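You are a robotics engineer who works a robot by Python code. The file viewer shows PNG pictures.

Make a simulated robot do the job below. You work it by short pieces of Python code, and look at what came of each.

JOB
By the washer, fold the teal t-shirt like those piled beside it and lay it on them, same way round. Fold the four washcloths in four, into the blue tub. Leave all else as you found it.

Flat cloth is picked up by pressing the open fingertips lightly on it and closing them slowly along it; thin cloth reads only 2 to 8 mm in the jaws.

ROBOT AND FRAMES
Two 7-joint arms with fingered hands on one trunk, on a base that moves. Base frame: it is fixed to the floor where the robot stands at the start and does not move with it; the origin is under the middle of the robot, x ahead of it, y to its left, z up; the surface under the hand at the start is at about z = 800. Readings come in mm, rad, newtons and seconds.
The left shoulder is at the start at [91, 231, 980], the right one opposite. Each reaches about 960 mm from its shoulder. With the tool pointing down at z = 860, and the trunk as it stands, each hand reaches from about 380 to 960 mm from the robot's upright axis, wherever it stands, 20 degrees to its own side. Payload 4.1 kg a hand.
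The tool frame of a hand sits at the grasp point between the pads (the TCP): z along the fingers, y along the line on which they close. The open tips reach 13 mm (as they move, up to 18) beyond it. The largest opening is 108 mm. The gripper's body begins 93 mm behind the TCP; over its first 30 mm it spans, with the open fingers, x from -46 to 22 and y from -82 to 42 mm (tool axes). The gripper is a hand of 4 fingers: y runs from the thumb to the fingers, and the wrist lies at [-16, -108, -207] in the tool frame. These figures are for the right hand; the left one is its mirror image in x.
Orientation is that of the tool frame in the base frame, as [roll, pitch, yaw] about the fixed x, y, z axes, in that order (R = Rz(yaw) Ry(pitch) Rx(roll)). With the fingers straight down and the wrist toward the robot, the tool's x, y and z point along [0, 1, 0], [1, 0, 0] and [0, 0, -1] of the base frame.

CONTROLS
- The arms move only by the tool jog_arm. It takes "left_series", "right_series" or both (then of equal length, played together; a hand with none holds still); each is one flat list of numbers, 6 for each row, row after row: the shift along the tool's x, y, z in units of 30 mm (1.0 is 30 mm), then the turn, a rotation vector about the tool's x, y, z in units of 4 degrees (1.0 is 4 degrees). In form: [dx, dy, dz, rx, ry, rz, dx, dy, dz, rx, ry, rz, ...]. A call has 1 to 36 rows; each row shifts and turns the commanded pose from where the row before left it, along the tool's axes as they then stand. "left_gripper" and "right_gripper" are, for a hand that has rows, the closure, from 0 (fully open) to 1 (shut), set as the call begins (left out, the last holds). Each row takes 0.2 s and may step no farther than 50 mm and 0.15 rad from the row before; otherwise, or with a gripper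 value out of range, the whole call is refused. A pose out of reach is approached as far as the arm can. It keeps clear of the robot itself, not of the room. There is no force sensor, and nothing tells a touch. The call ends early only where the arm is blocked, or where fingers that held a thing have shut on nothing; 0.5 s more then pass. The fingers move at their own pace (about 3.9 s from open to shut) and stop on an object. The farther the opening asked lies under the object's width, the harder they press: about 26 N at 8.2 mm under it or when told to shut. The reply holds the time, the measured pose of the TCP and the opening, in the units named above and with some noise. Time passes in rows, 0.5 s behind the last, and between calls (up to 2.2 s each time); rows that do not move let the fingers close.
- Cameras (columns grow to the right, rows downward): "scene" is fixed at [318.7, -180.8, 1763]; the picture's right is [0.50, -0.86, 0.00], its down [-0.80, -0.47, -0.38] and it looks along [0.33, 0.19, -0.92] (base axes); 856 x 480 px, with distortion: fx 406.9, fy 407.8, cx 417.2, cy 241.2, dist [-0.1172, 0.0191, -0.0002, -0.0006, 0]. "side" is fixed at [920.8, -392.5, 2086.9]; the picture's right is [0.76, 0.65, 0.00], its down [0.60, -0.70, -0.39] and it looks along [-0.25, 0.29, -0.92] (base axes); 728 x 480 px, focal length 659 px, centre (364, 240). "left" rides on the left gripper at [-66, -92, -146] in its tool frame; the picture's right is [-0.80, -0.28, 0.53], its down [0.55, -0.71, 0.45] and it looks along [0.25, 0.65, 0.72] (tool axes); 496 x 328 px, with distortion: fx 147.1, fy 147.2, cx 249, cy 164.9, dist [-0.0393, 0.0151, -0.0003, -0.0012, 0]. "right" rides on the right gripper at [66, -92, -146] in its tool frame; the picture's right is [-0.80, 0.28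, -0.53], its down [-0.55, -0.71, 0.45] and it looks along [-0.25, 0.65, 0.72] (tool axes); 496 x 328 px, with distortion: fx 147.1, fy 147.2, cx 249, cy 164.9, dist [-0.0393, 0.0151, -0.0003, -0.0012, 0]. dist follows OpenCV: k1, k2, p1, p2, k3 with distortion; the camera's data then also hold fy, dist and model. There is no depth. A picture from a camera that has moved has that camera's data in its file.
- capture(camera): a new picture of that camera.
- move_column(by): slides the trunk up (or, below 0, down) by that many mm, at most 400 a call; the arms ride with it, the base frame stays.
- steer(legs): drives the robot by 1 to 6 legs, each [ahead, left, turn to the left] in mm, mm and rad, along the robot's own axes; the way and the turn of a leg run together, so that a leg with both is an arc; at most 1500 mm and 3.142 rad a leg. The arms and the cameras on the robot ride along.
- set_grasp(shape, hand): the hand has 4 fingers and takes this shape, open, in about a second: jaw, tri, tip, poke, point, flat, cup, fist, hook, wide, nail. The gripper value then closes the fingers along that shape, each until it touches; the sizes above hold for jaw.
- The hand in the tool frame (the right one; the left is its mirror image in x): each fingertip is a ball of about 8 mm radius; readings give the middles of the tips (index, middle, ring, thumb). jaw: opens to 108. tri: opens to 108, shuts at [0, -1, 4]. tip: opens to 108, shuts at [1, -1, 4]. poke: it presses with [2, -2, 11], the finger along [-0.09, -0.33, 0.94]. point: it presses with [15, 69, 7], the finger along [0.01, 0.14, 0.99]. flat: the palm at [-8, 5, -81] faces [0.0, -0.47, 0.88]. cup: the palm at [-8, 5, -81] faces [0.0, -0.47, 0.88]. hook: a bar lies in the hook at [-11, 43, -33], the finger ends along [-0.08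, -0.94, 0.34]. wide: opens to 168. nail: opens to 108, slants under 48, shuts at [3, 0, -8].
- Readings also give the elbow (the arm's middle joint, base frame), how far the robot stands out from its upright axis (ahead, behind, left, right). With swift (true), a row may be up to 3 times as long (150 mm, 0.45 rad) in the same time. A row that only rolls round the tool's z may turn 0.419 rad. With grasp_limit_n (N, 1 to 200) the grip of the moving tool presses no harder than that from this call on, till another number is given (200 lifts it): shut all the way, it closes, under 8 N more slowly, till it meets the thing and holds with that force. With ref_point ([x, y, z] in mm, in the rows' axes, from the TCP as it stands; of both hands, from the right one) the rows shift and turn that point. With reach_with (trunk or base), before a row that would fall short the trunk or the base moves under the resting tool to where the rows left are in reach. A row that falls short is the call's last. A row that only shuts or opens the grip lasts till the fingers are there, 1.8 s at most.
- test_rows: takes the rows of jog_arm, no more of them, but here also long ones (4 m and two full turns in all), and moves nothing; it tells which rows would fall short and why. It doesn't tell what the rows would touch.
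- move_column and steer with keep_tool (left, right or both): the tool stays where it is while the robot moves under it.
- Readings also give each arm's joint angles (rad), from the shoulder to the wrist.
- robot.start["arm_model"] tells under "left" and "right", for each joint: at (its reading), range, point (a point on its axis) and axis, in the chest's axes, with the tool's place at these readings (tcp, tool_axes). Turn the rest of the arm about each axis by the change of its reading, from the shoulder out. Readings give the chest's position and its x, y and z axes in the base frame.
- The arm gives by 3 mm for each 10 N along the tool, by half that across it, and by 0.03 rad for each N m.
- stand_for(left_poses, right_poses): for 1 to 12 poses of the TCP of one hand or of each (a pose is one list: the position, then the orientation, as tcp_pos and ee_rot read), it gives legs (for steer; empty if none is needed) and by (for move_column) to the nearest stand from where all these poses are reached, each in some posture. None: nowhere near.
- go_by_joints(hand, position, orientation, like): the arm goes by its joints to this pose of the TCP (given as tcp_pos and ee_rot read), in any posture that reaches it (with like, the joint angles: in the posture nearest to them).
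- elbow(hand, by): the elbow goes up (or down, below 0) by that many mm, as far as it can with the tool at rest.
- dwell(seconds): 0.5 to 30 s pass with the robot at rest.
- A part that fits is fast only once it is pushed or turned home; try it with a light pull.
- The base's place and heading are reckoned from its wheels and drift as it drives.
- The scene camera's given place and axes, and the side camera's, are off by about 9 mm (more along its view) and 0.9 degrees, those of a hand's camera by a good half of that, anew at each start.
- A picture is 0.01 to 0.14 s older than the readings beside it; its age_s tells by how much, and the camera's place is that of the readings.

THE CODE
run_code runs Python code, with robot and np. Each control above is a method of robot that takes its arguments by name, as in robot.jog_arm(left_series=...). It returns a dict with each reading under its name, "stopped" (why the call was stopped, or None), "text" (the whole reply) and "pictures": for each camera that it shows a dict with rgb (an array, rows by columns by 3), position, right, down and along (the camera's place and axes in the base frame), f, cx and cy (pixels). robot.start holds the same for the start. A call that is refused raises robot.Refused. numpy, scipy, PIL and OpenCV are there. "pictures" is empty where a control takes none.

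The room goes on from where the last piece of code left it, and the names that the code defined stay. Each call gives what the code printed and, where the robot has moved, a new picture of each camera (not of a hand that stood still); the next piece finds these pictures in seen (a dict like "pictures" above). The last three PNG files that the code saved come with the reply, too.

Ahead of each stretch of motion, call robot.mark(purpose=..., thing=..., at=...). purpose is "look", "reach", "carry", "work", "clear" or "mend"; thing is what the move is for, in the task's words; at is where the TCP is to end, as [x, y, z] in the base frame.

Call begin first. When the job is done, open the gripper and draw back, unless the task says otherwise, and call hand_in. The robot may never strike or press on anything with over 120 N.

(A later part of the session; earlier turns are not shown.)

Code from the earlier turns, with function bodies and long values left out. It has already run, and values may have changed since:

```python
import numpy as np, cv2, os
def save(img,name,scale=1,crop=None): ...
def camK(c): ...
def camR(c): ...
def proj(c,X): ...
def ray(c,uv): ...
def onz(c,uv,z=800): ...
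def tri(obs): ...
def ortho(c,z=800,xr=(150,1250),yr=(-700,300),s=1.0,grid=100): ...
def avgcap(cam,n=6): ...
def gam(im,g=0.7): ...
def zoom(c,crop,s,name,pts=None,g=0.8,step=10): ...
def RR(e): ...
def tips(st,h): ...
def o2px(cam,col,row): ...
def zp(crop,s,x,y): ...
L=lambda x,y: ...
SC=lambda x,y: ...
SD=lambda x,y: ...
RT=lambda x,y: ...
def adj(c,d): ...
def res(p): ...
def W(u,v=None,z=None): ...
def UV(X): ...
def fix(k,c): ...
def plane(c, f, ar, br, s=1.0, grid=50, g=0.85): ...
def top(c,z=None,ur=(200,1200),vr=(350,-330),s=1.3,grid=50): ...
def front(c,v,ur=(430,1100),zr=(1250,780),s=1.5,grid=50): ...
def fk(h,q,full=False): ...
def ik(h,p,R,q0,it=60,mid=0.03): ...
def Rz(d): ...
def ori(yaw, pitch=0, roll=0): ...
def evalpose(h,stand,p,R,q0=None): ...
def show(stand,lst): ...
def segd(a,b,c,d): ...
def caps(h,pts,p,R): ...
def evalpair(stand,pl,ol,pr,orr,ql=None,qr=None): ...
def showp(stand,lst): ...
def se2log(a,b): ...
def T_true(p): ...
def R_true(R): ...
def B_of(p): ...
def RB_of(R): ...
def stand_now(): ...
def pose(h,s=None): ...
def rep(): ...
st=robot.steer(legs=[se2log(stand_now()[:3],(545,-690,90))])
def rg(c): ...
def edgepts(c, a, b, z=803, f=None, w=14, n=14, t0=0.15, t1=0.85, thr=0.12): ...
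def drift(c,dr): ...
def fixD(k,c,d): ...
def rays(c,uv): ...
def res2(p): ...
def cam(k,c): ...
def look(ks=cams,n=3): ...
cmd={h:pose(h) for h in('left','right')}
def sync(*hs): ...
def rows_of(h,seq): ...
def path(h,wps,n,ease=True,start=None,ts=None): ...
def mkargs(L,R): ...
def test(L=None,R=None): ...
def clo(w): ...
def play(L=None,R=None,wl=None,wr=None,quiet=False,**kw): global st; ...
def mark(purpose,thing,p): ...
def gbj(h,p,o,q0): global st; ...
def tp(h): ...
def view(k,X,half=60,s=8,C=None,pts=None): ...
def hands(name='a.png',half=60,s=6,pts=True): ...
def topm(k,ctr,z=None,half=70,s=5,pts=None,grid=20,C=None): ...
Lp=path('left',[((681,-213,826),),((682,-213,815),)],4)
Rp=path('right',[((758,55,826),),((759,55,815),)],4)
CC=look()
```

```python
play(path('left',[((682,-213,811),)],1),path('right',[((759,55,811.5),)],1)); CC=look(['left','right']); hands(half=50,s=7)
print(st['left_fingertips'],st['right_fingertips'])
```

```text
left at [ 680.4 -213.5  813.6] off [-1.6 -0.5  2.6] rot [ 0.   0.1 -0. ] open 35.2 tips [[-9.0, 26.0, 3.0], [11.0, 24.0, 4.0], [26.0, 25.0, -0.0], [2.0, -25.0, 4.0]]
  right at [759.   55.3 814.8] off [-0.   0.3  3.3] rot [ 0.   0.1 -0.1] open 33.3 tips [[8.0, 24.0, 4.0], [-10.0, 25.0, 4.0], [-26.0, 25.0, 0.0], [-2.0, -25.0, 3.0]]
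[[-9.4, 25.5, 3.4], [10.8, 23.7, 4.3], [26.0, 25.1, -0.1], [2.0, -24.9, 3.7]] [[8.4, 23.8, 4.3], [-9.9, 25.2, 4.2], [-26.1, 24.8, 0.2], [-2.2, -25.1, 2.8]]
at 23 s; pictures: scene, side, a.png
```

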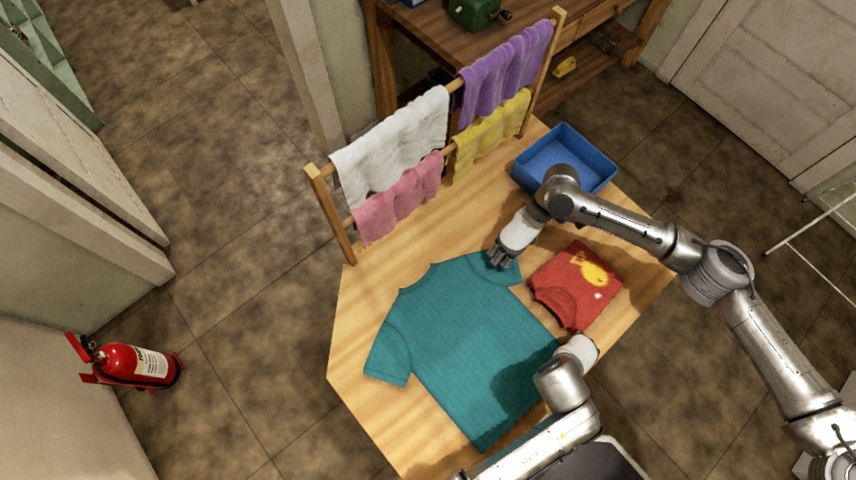

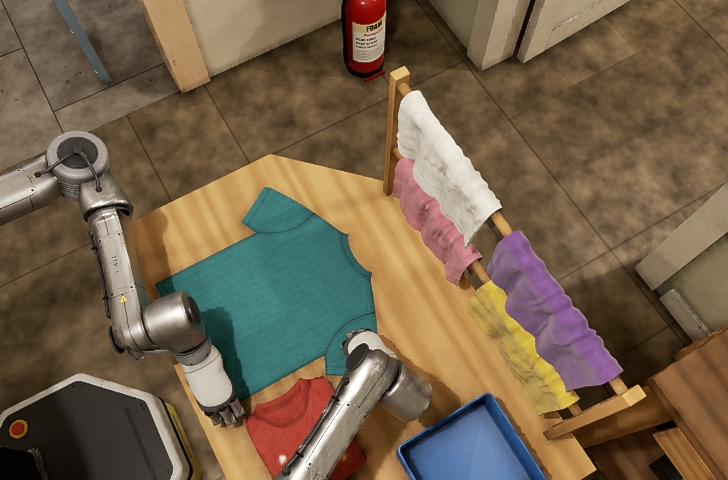

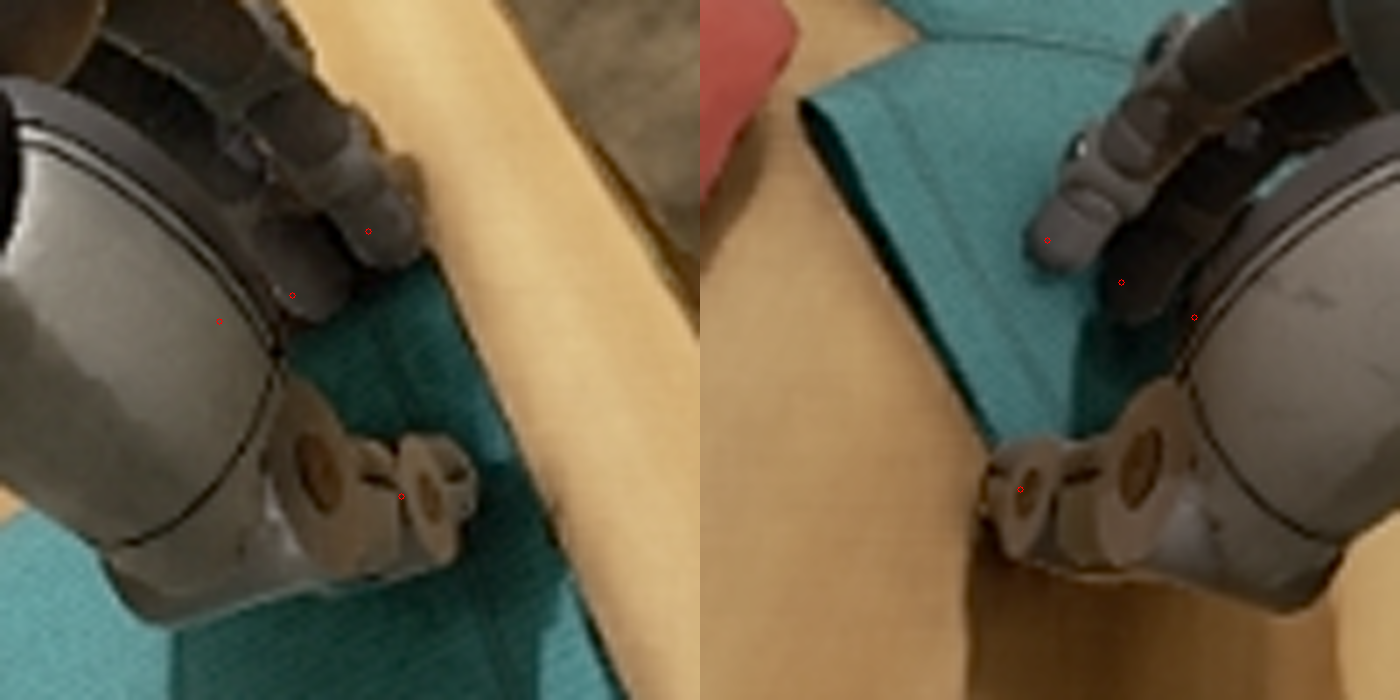

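```python
mark('work','teal t-shirt',(744,55,812))
Lp=path('left',[((667,-213,811),)],6,ease=False); Rp=path('right',[((744,55,811.5),(180,4))],6,ease=False)
Lp+=[Lp[-1]]*2; Rp+=[Rp[-1]]*2
play(Lp,Rp,wl=0,wr=0); CC=look(['left','right']); hands(half=50,s=7,pts=False)
```

```text
left at [ 666.4 -213.6  814.5] off [-0.6 -0.6  3.5] rot [ 0.1 -0.  -0.2] open 0.0 tips [[-11.0, 2.0, 4.0], [9.0, 4.0, 5.0], [26.0, 0.0, 1.0], [-1.0, -10.0, 4.0]]
  right at [745.   55.9 816.1] off [1.  0.9 4.6] rot [-0.  -0.4 -0.2] open 0.0 tips [[10.0, 4.0, 4.0], [-9.0, 4.0, 5.0], [-27.0, 0.0, 0.0], [1.0, -10.0, 5.0]]
at 27 s; pictures: scene, right, left, side, a.png
```

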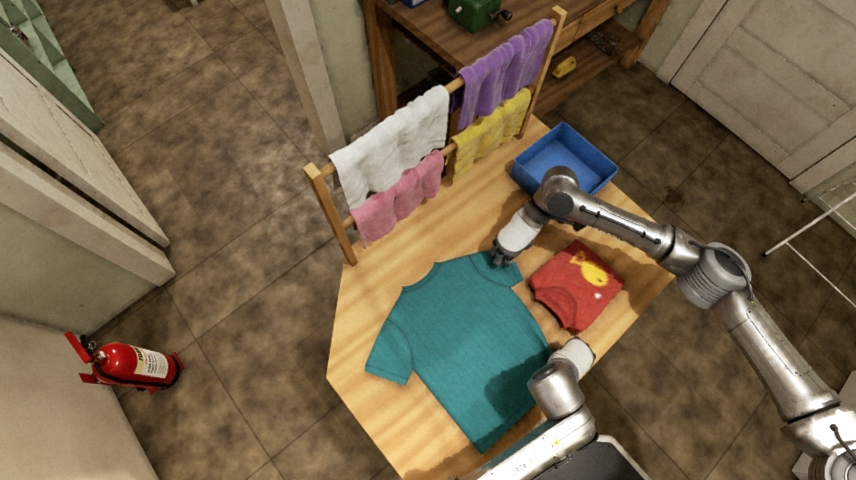

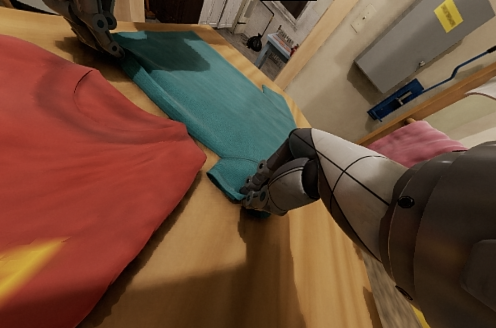

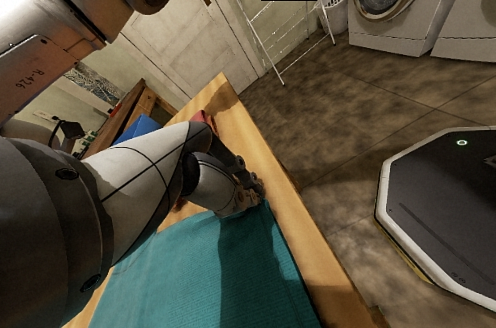

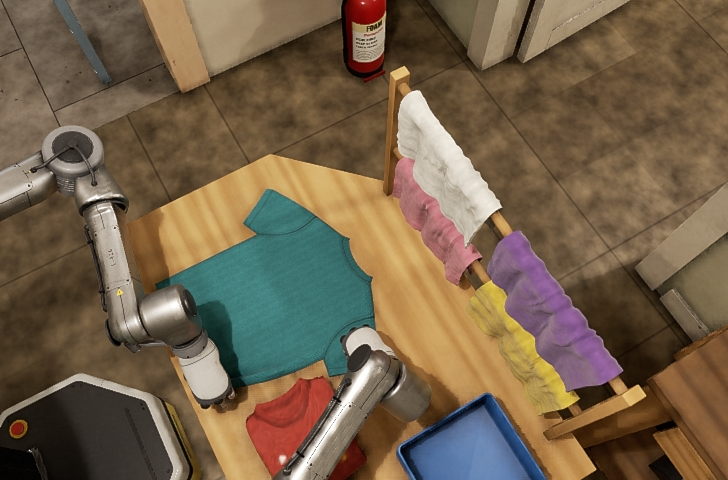

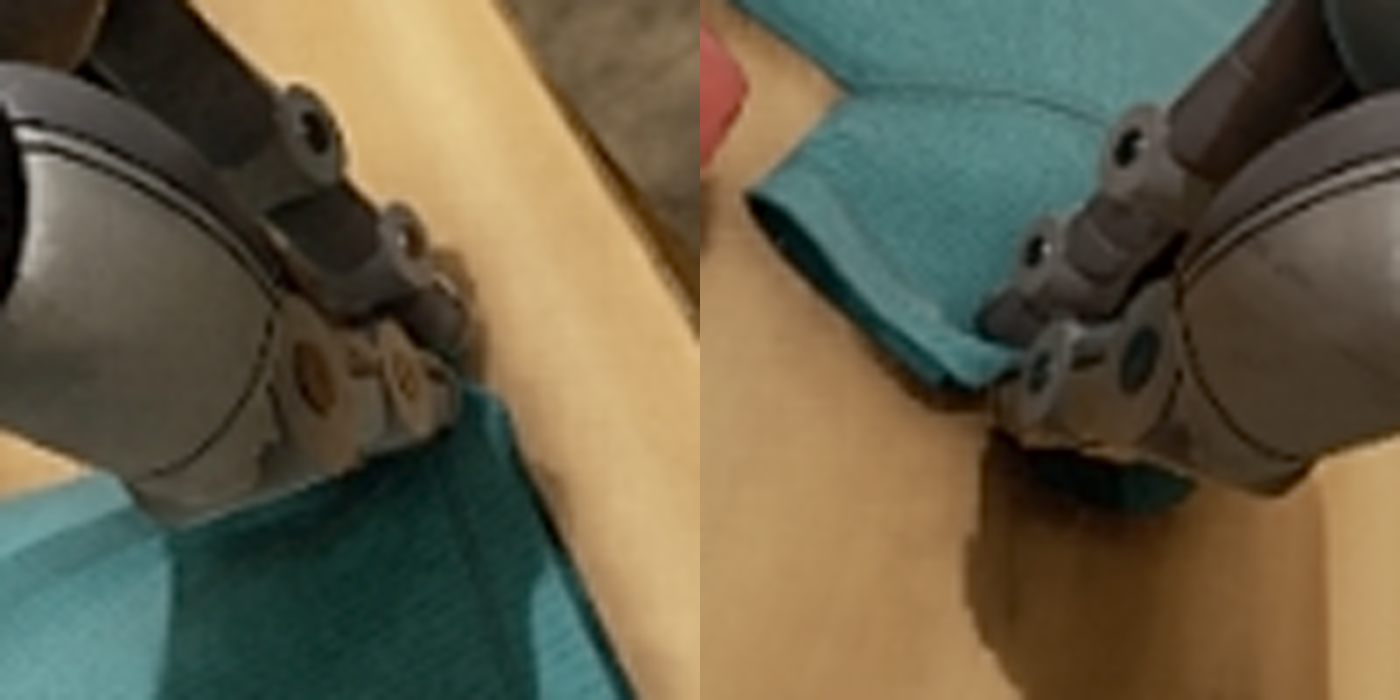

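```python
mark('work','teal t-shirt',(510,55,830))
play(path('left',[((664,-213,822),),((655,-213,838),)],4),path('right',[((741,55,830),),((722,55,868),(180,0))],4)); CC=look(); hands(half=60,s=6,pts=False)
save(top(CC['side'],ur=(250,950),vr=(250,-300),s=1.6),'b.png')
zoom(CC['right'],(0,0,330,260),4,'c.png',g=0.6,step=20)
```

```text
left at [ 653.7 -213.8  839.5] off [-1.3 -0.8  1.5] rot [-0. -0. -0.] open 0.0 tips [[-10.0, 3.0, 4.0], [13.0, 1.0, 6.0], [27.0, -1.0, -0.0], [-2.0, -8.0, 4.0]]
  right at [722.4  54.8 868.4] off [ 0.4 -0.2  0.4] rot [ 0.   0.1 -0.2] open 0.0 tips [[9.0, 3.0, 5.0], [-7.0, 4.0, 5.0], [-27.0, 0.0, 0.0], [1.0, -8.0, 5.0]]
at 28 s; pictures: scene, right, left, side, a.png, b.png, c.png
```

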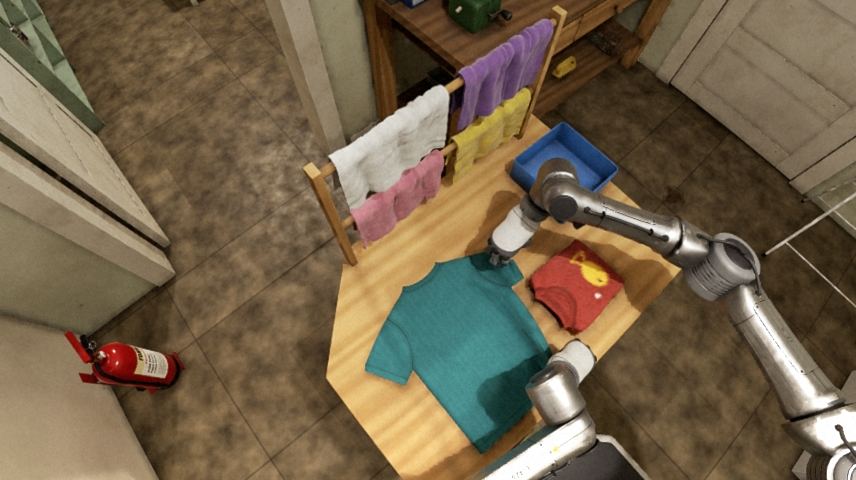

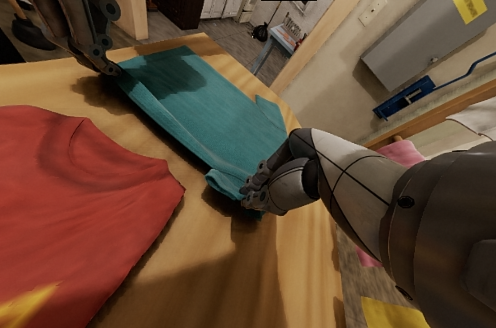

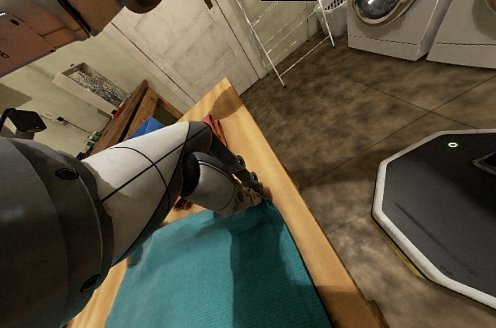

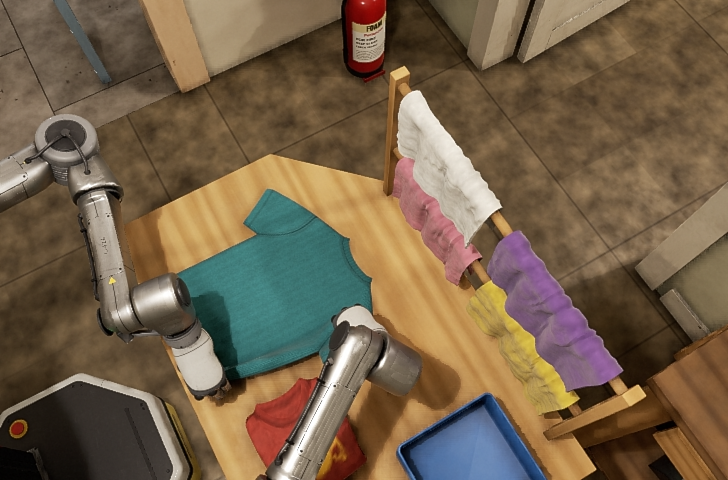

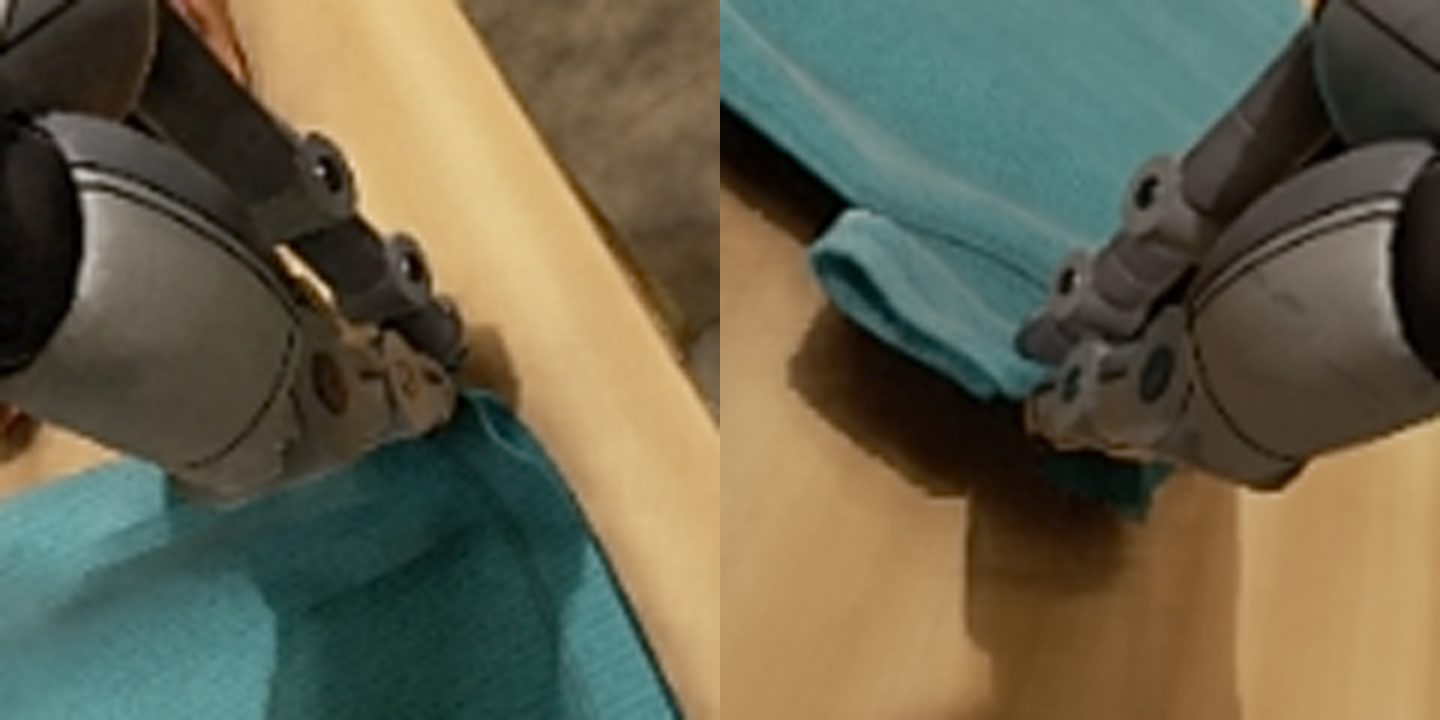

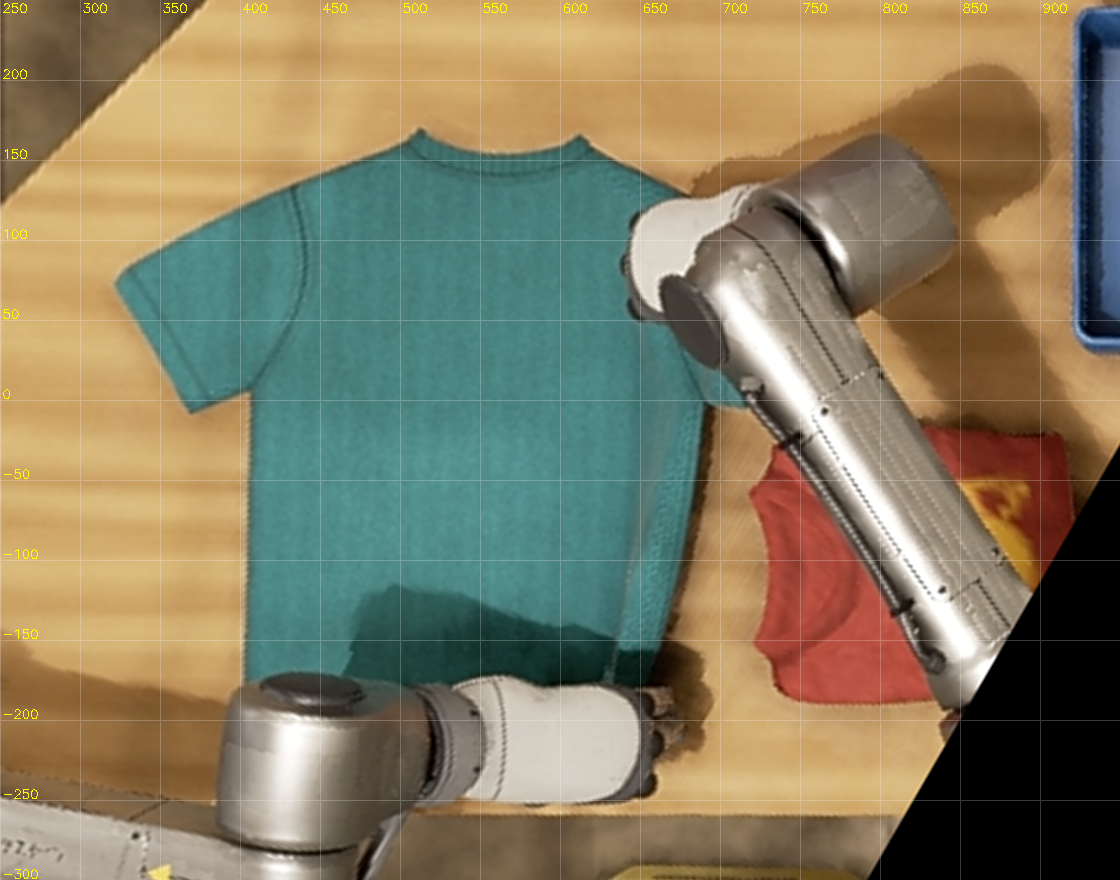

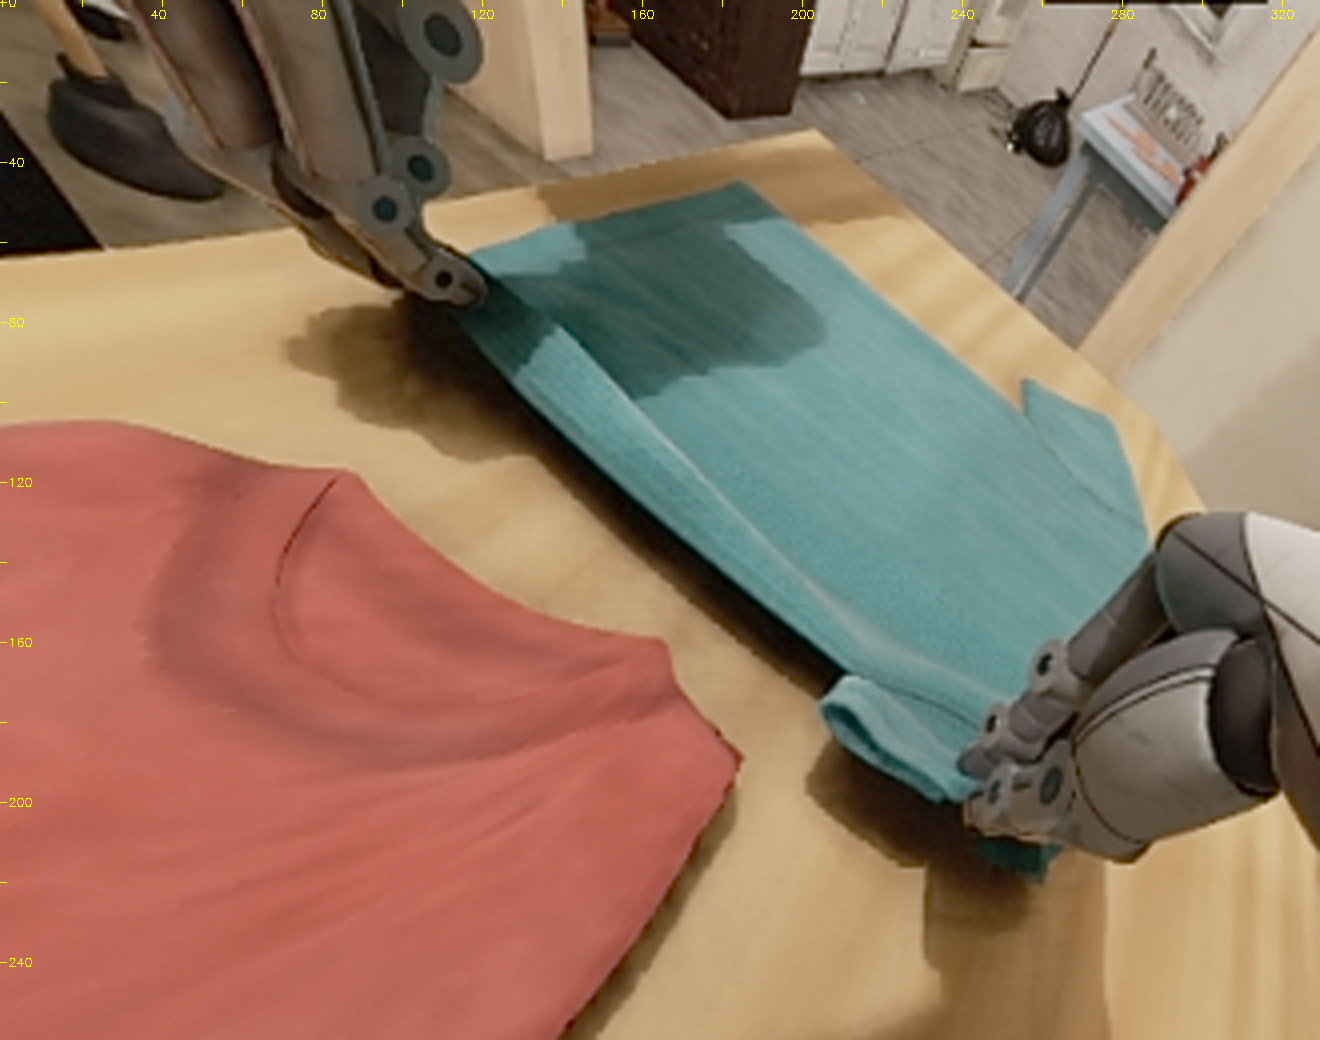

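```python
Lp=path('left',[((634,-213,848),(0,14)),((612,-213,843),(0,26)),((598,-213,832),(0,33))],12,ts=[0,.35,.7,1])
Rp=path('right',[((650,55,905),(183,-15)),((572,55,885),(190,-30)),((532,55,842),(195,-40))],12,ts=[0,.35,.7,1])
t=test(Lp,Rp); print(t)
def survey(ur=(250,950),vr=(250,-300)):
    global CC
    CC=look(); save(np.hstack([top(CC['side'],ur=ur,vr=vr,s=1.1),top(CC['scene'],ur=ur,vr=vr,s=1.1)]),'b.png')
    save(np.hstack([view(h,pose(h)[0],120,3) for h in('left','right')]),'a.png')
if t.startswith('every'):
    play(Lp,Rp); survey()
```

```text
every row is in reach
left fingertips at the last pose, as now bent (base frame): [[496.0, -403.0, 830.0], [502.0, -380.0, 829.0], [502.0, -366.0, 832.0], [489.0, -391.0, 826.0]]
right fingertips at the last pose, as now bent (base frame): [[515.0, -125.0, 837.0], [515.0, -109.0, 836.0], [516.0, -89.0, 843.0], [524.0, -117.0, 845.0]]
  left at [ 596.4 -213.7  832.9] off [-1.6 -0.7  0.9] rot [ 0.  -0.1  0.1] open 0.0 tips [[-10.0, 3.0, 4.0], [13.0, 1.0, 6.0], [27.0, -1.0, -0.0], [-2.0, -8.0, 4.0]]
  right at [529.3  57.6 842.4] off [-2.7  2.6  0.4] rot [-0.1  0.1 -0.1] open 0.0 tips [[10.0, 3.0, 5.0], [-7.0, 5.0, 6.0], [-27.0, 0.0, 0.0], [0.0, -7.0, 4.0]]
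at 32 s; pictures: scene, right, left, side, b.png, a.png
```

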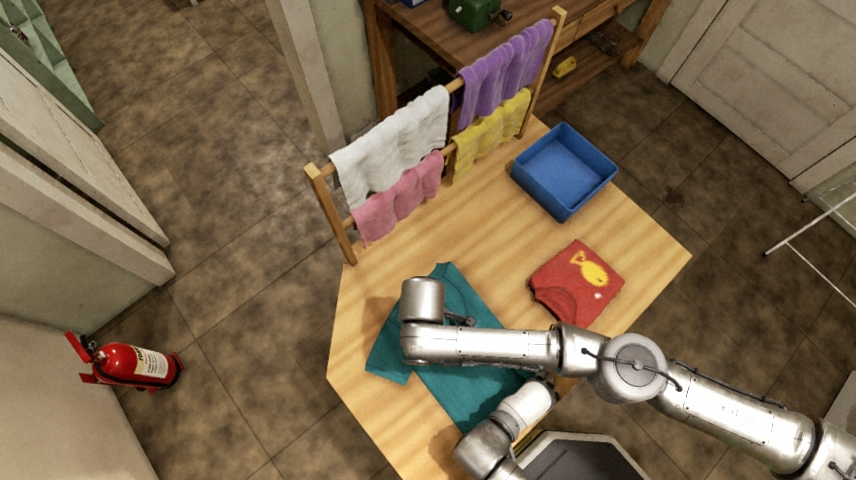

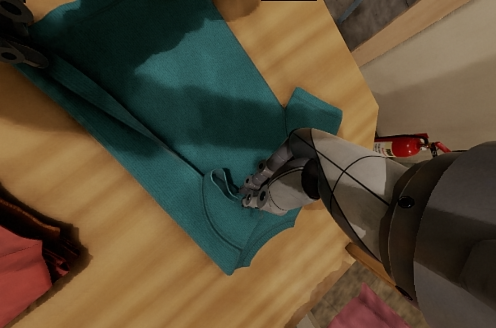

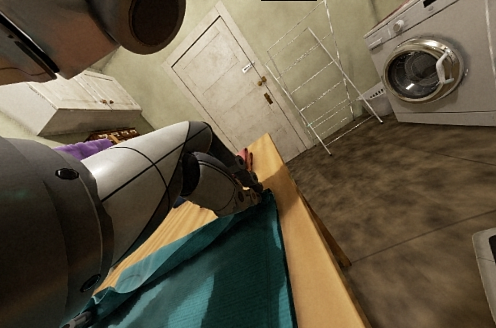

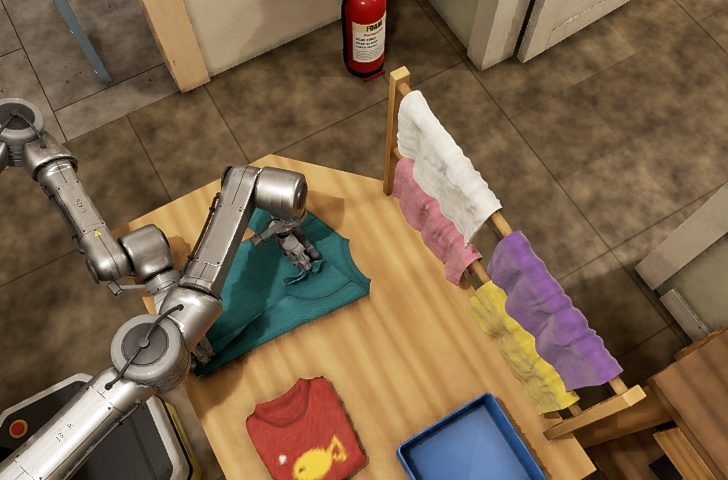

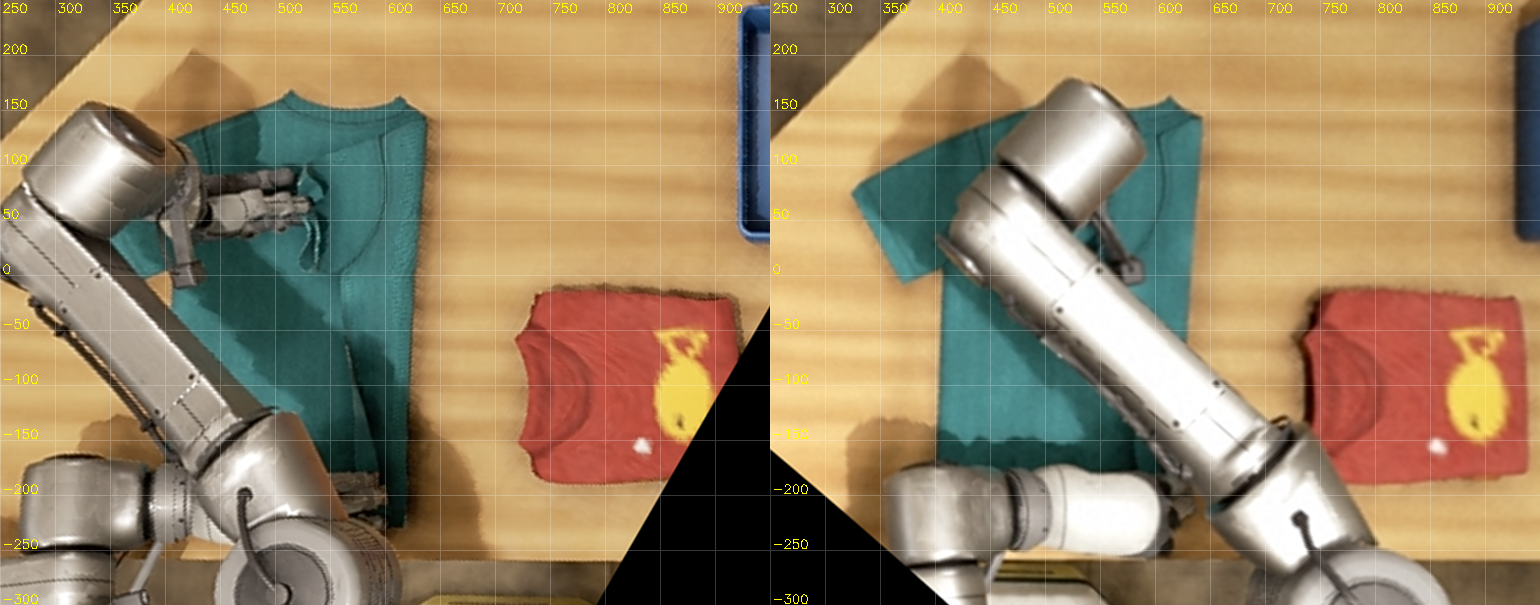

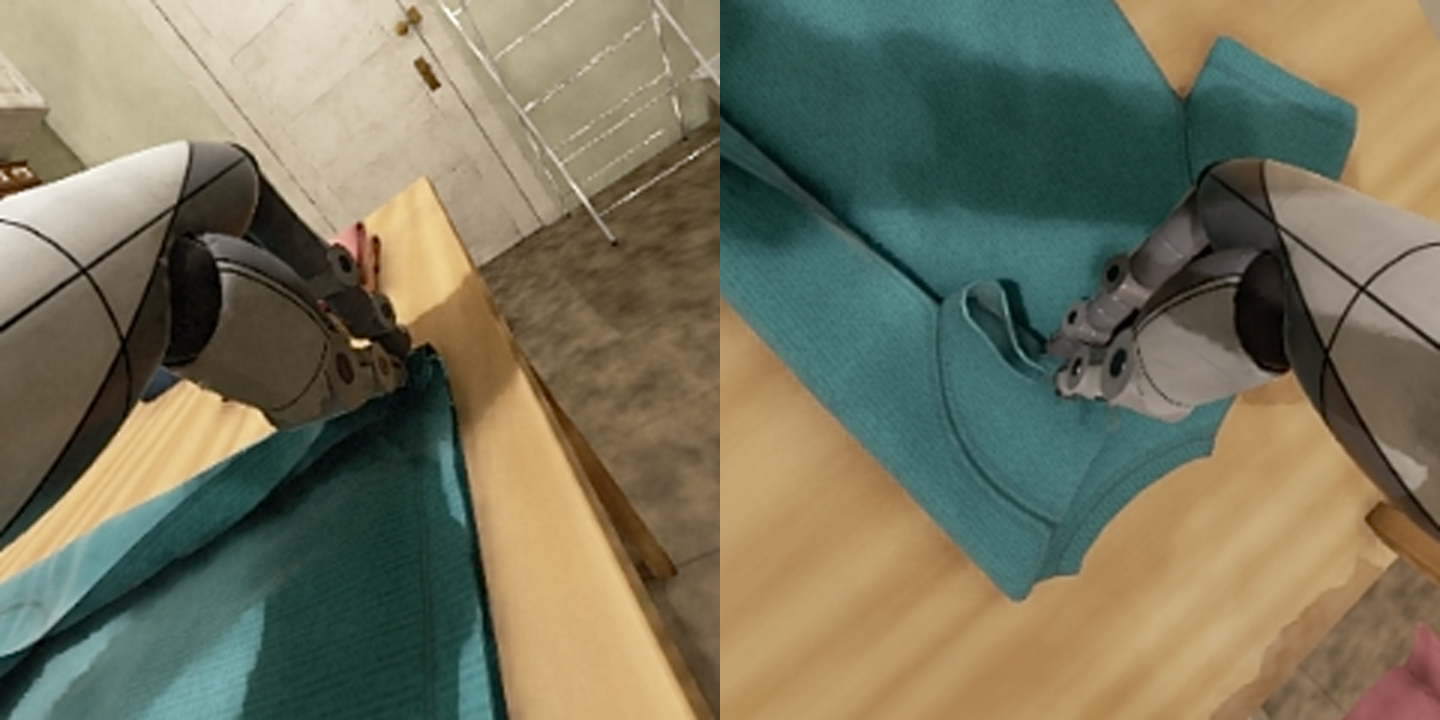

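```python
mark('clear','teal t-shirt',(470,55,900))
Lp=path('left',[((585,-213,830),),((560,-213,830),),((530,-213,880),(0,20))],10,ease=False,ts=[0,.4,.7,1])
Rp=path('right',[((517,55,838),),((480,55,836),),((450,55,900),(190,-20))],10,ease=False,ts=[0,.4,.7,1])
play(Lp,Rp,wl=30,wr=30); survey()
```

```text
left at [ 588.4 -214.3  831.5] off [ 58.4  -1.3 -48.5] rot [  0.  -13.1   0.2] open 30.4 tips [[-9.0, 22.0, 4.0], [10.0, 24.0, 4.0], [26.0, 23.0, 0.0], [2.0, -23.0, 3.0]]
  right at [524.5  57.4 839.7] off [ 74.5   2.4 -60.3] rot [  4.3 -19.5   4.8] open 31.4 tips [[9.0, 23.0, 4.0], [-10.0, 23.0, 4.0], [-28.0, 24.0, -0.0], [-1.0, -24.0, 3.0]]
at 33 s; pictures: scene, right, left, side, b.png, a.png
```

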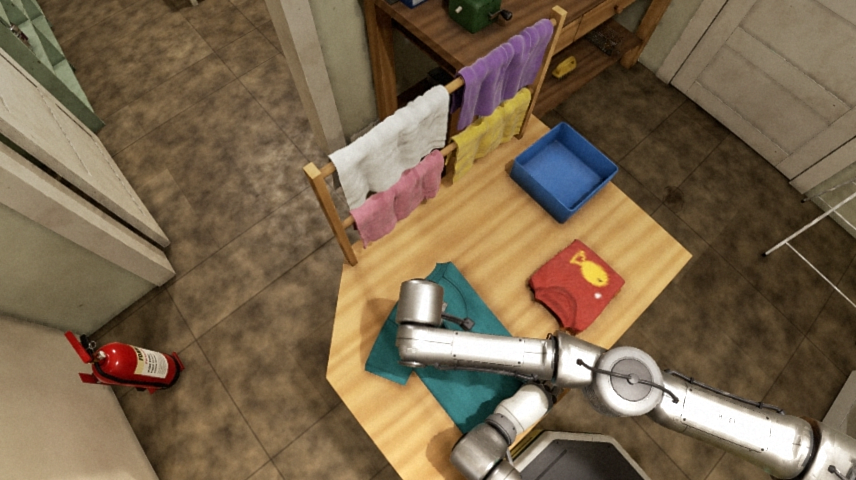

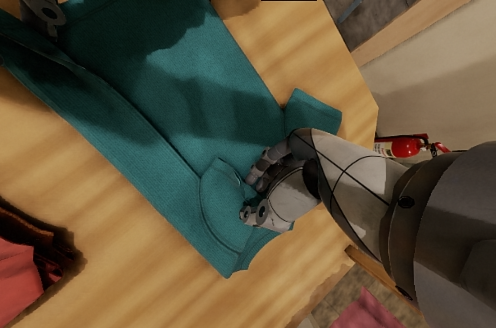

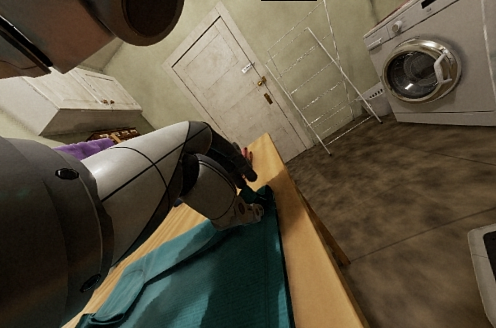

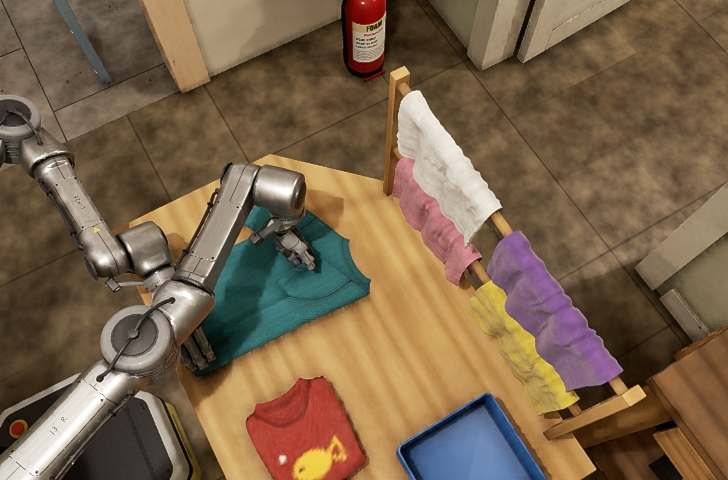

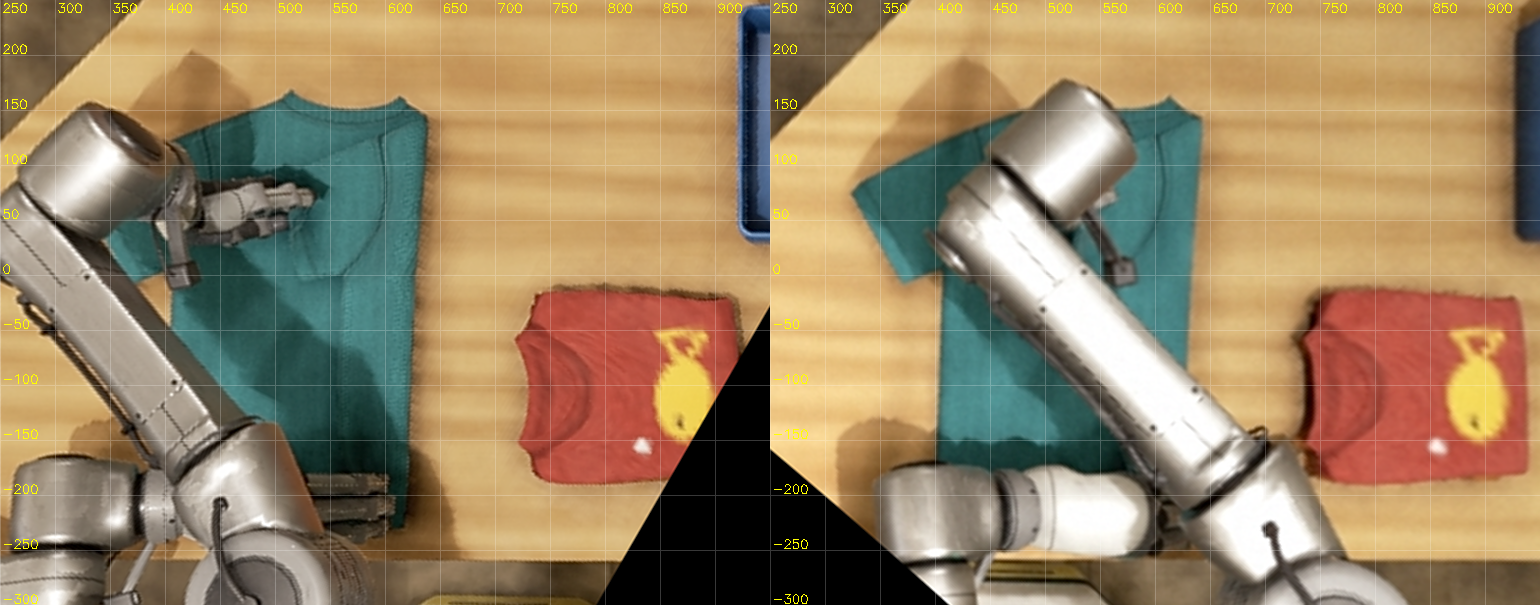

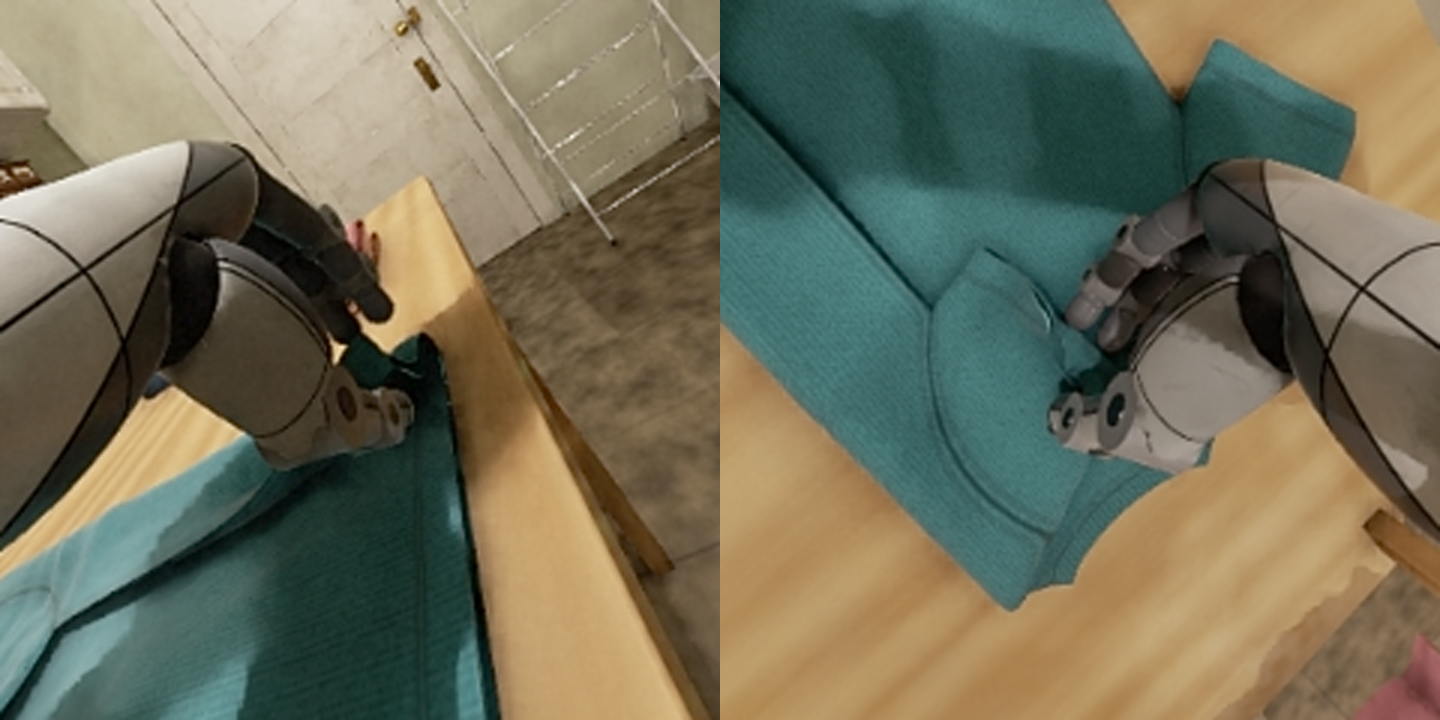

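```python
print(st['text']); rep()
```

```text
time: 33.0
left_tcp_pos: [485.8, -389.4, 831.5]
left_ee_rot: [2.564, 0.0, 1.262]
left_opening: 30.4
left_shape: jaw
left_fingertips: [[-9.2, 22.5, 3.6], [10.1, 23.9, 4.1], [26.4, 22.9, 0.2], [1.6, -23.2, 3.3]]
left_joint angles: [0.935, 0.906, -1.269, 2.196, 1.447, -0.286, -0.342]
left_elbow: [-42.0, -336.0, 1008.0]
right_tcp_pos: [508.7, -111.2, 839.7]
right_ee_rot: [-2.445, 0.0, -1.625]
right_opening: 31.4
right_shape: jaw
right_fingertips: [[8.6, 23.2, 4.1], [-10.3, 22.6, 3.9], [-27.5, 23.6, -0.1], [-1.4, -23.9, 2.6]]
right_joint angles: [1.569, -0.056, -1.311, 0.408, 1.501, -1.485, -1.087]
right_elbow: [508.0, -437.0, 1104.0]
right hand out of reach, approached as far as the arm can: row 3 (row 3: the arm is stretched; short by 6.0 mm and 0.0 rad)
left joints allow a turn about the tool's z of: [0.0, 0.0]
right joints allow a turn about the tool's z of: [0.0, 0.0]
trunk travel left (down, up): [-629.0, 311.0]
robot x, y, heading: [293.7, -830.3, 1.242]
stands out: [800.0, 290.0, 550.0, 320.0]
chest position: [295.5, -824.0, 1123.4]
chest axes: [[0.3196, 0.9476, -0.0047], [-0.9476, 0.3196, -0.0015], [0.0001, 0.005, 1.0]]
t 33.0 stopped None stand [ 541.4 -693.    89.1 1123.4]
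  left [ 588.4 -214.3  831.5] z [ 0.55  0.   -0.84] y [0.84 0.   0.55] open 30.4 q [ 0.94  0.91 -1.27  2.2   1.45 -0.29 -0.34] elbow [  70. -326. 1008.]
  right [524.5  57.4 839.7] z [ 0.62  0.16 -0.77] y [-0.74 -0.2  -0.64] open 31.4 q [ 1.57 -0.06 -1.31  0.41  1.5  -1.48 -1.09] elbow [ 624. -253. 1104.]
at 33 s; pictures: none, as the robot has not moved
```

```python
sync()
def go(L=None,R=None,**kw):
    t=test(L,R)
    if not t.startswith('every'): print('NOT RUN:',t); return False
    play(L,R,**kw); return True
def clearance(L,R):
    ql,qr=st['left_joint angles'],st['right_joint angles']; out=[]; sd=stand_now()
    n=len(L or R)
    for i in range(n):
        l=L[i] if L else cmd['left']; r=R[i] if R else cmd['right']
        a=evalpose('left',sd,l[0],l[1],ql); b=evalpose('right',sd,r[0],r[1],qr); ql,qr=a[0],b[0]
        ca=caps('left',a[4],*l); cb=caps('right',b[4],*r)
        out.append(min(segd(x[0],x[1],y[0],y[1])-x[2]-y[2] for x in ca for y in cb))
    return np.round(out)
Lp=path('left',[((562,-214,829),(0,14)),((535,-214,850),(0,8)),((420,-130,930),(5,0)),((350,40,900),(0,0))],16,ts=[0,.22,.36,.68,1])
Rp=path('right',[((497,57,838),(190,-20)),((490,50,875),(185,-10)),((590,-50,940),(180,0)),((520,-200,910),(180,0))],16,ts=[0,.22,.36,.68,1])
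print(clearance(Lp,Rp))
go(Lp,Rp,wl=34,wr=34) and survey()
```

```text
[105. 105. 104. 109. 125. 148. 158. 141.  98.  72.  59.  66.  92. 129. 166. 200.]
  left at [351.5  41.6 899.7] off [ 1.5  1.6 -0.3] rot [-0.1  0.  -0.3] open 34.9 tips [[-9.0, 24.0, 5.0], [11.0, 24.0, 4.0], [27.0, 25.0, -0.0], [3.0, -26.0, 3.0]]
  right at [ 524.1 -202.3  909.8] off [ 4.1 -2.3 -0.2] rot [-0.1  0.1  0.2] open 34.9 tips [[9.0, 26.0, 4.0], [-10.0, 25.0, 3.0], [-27.0, 25.0, 1.0], [-2.0, -25.0, 3.0]]
at 37 s; pictures: scene, right, left, side, b.png, a.png
```

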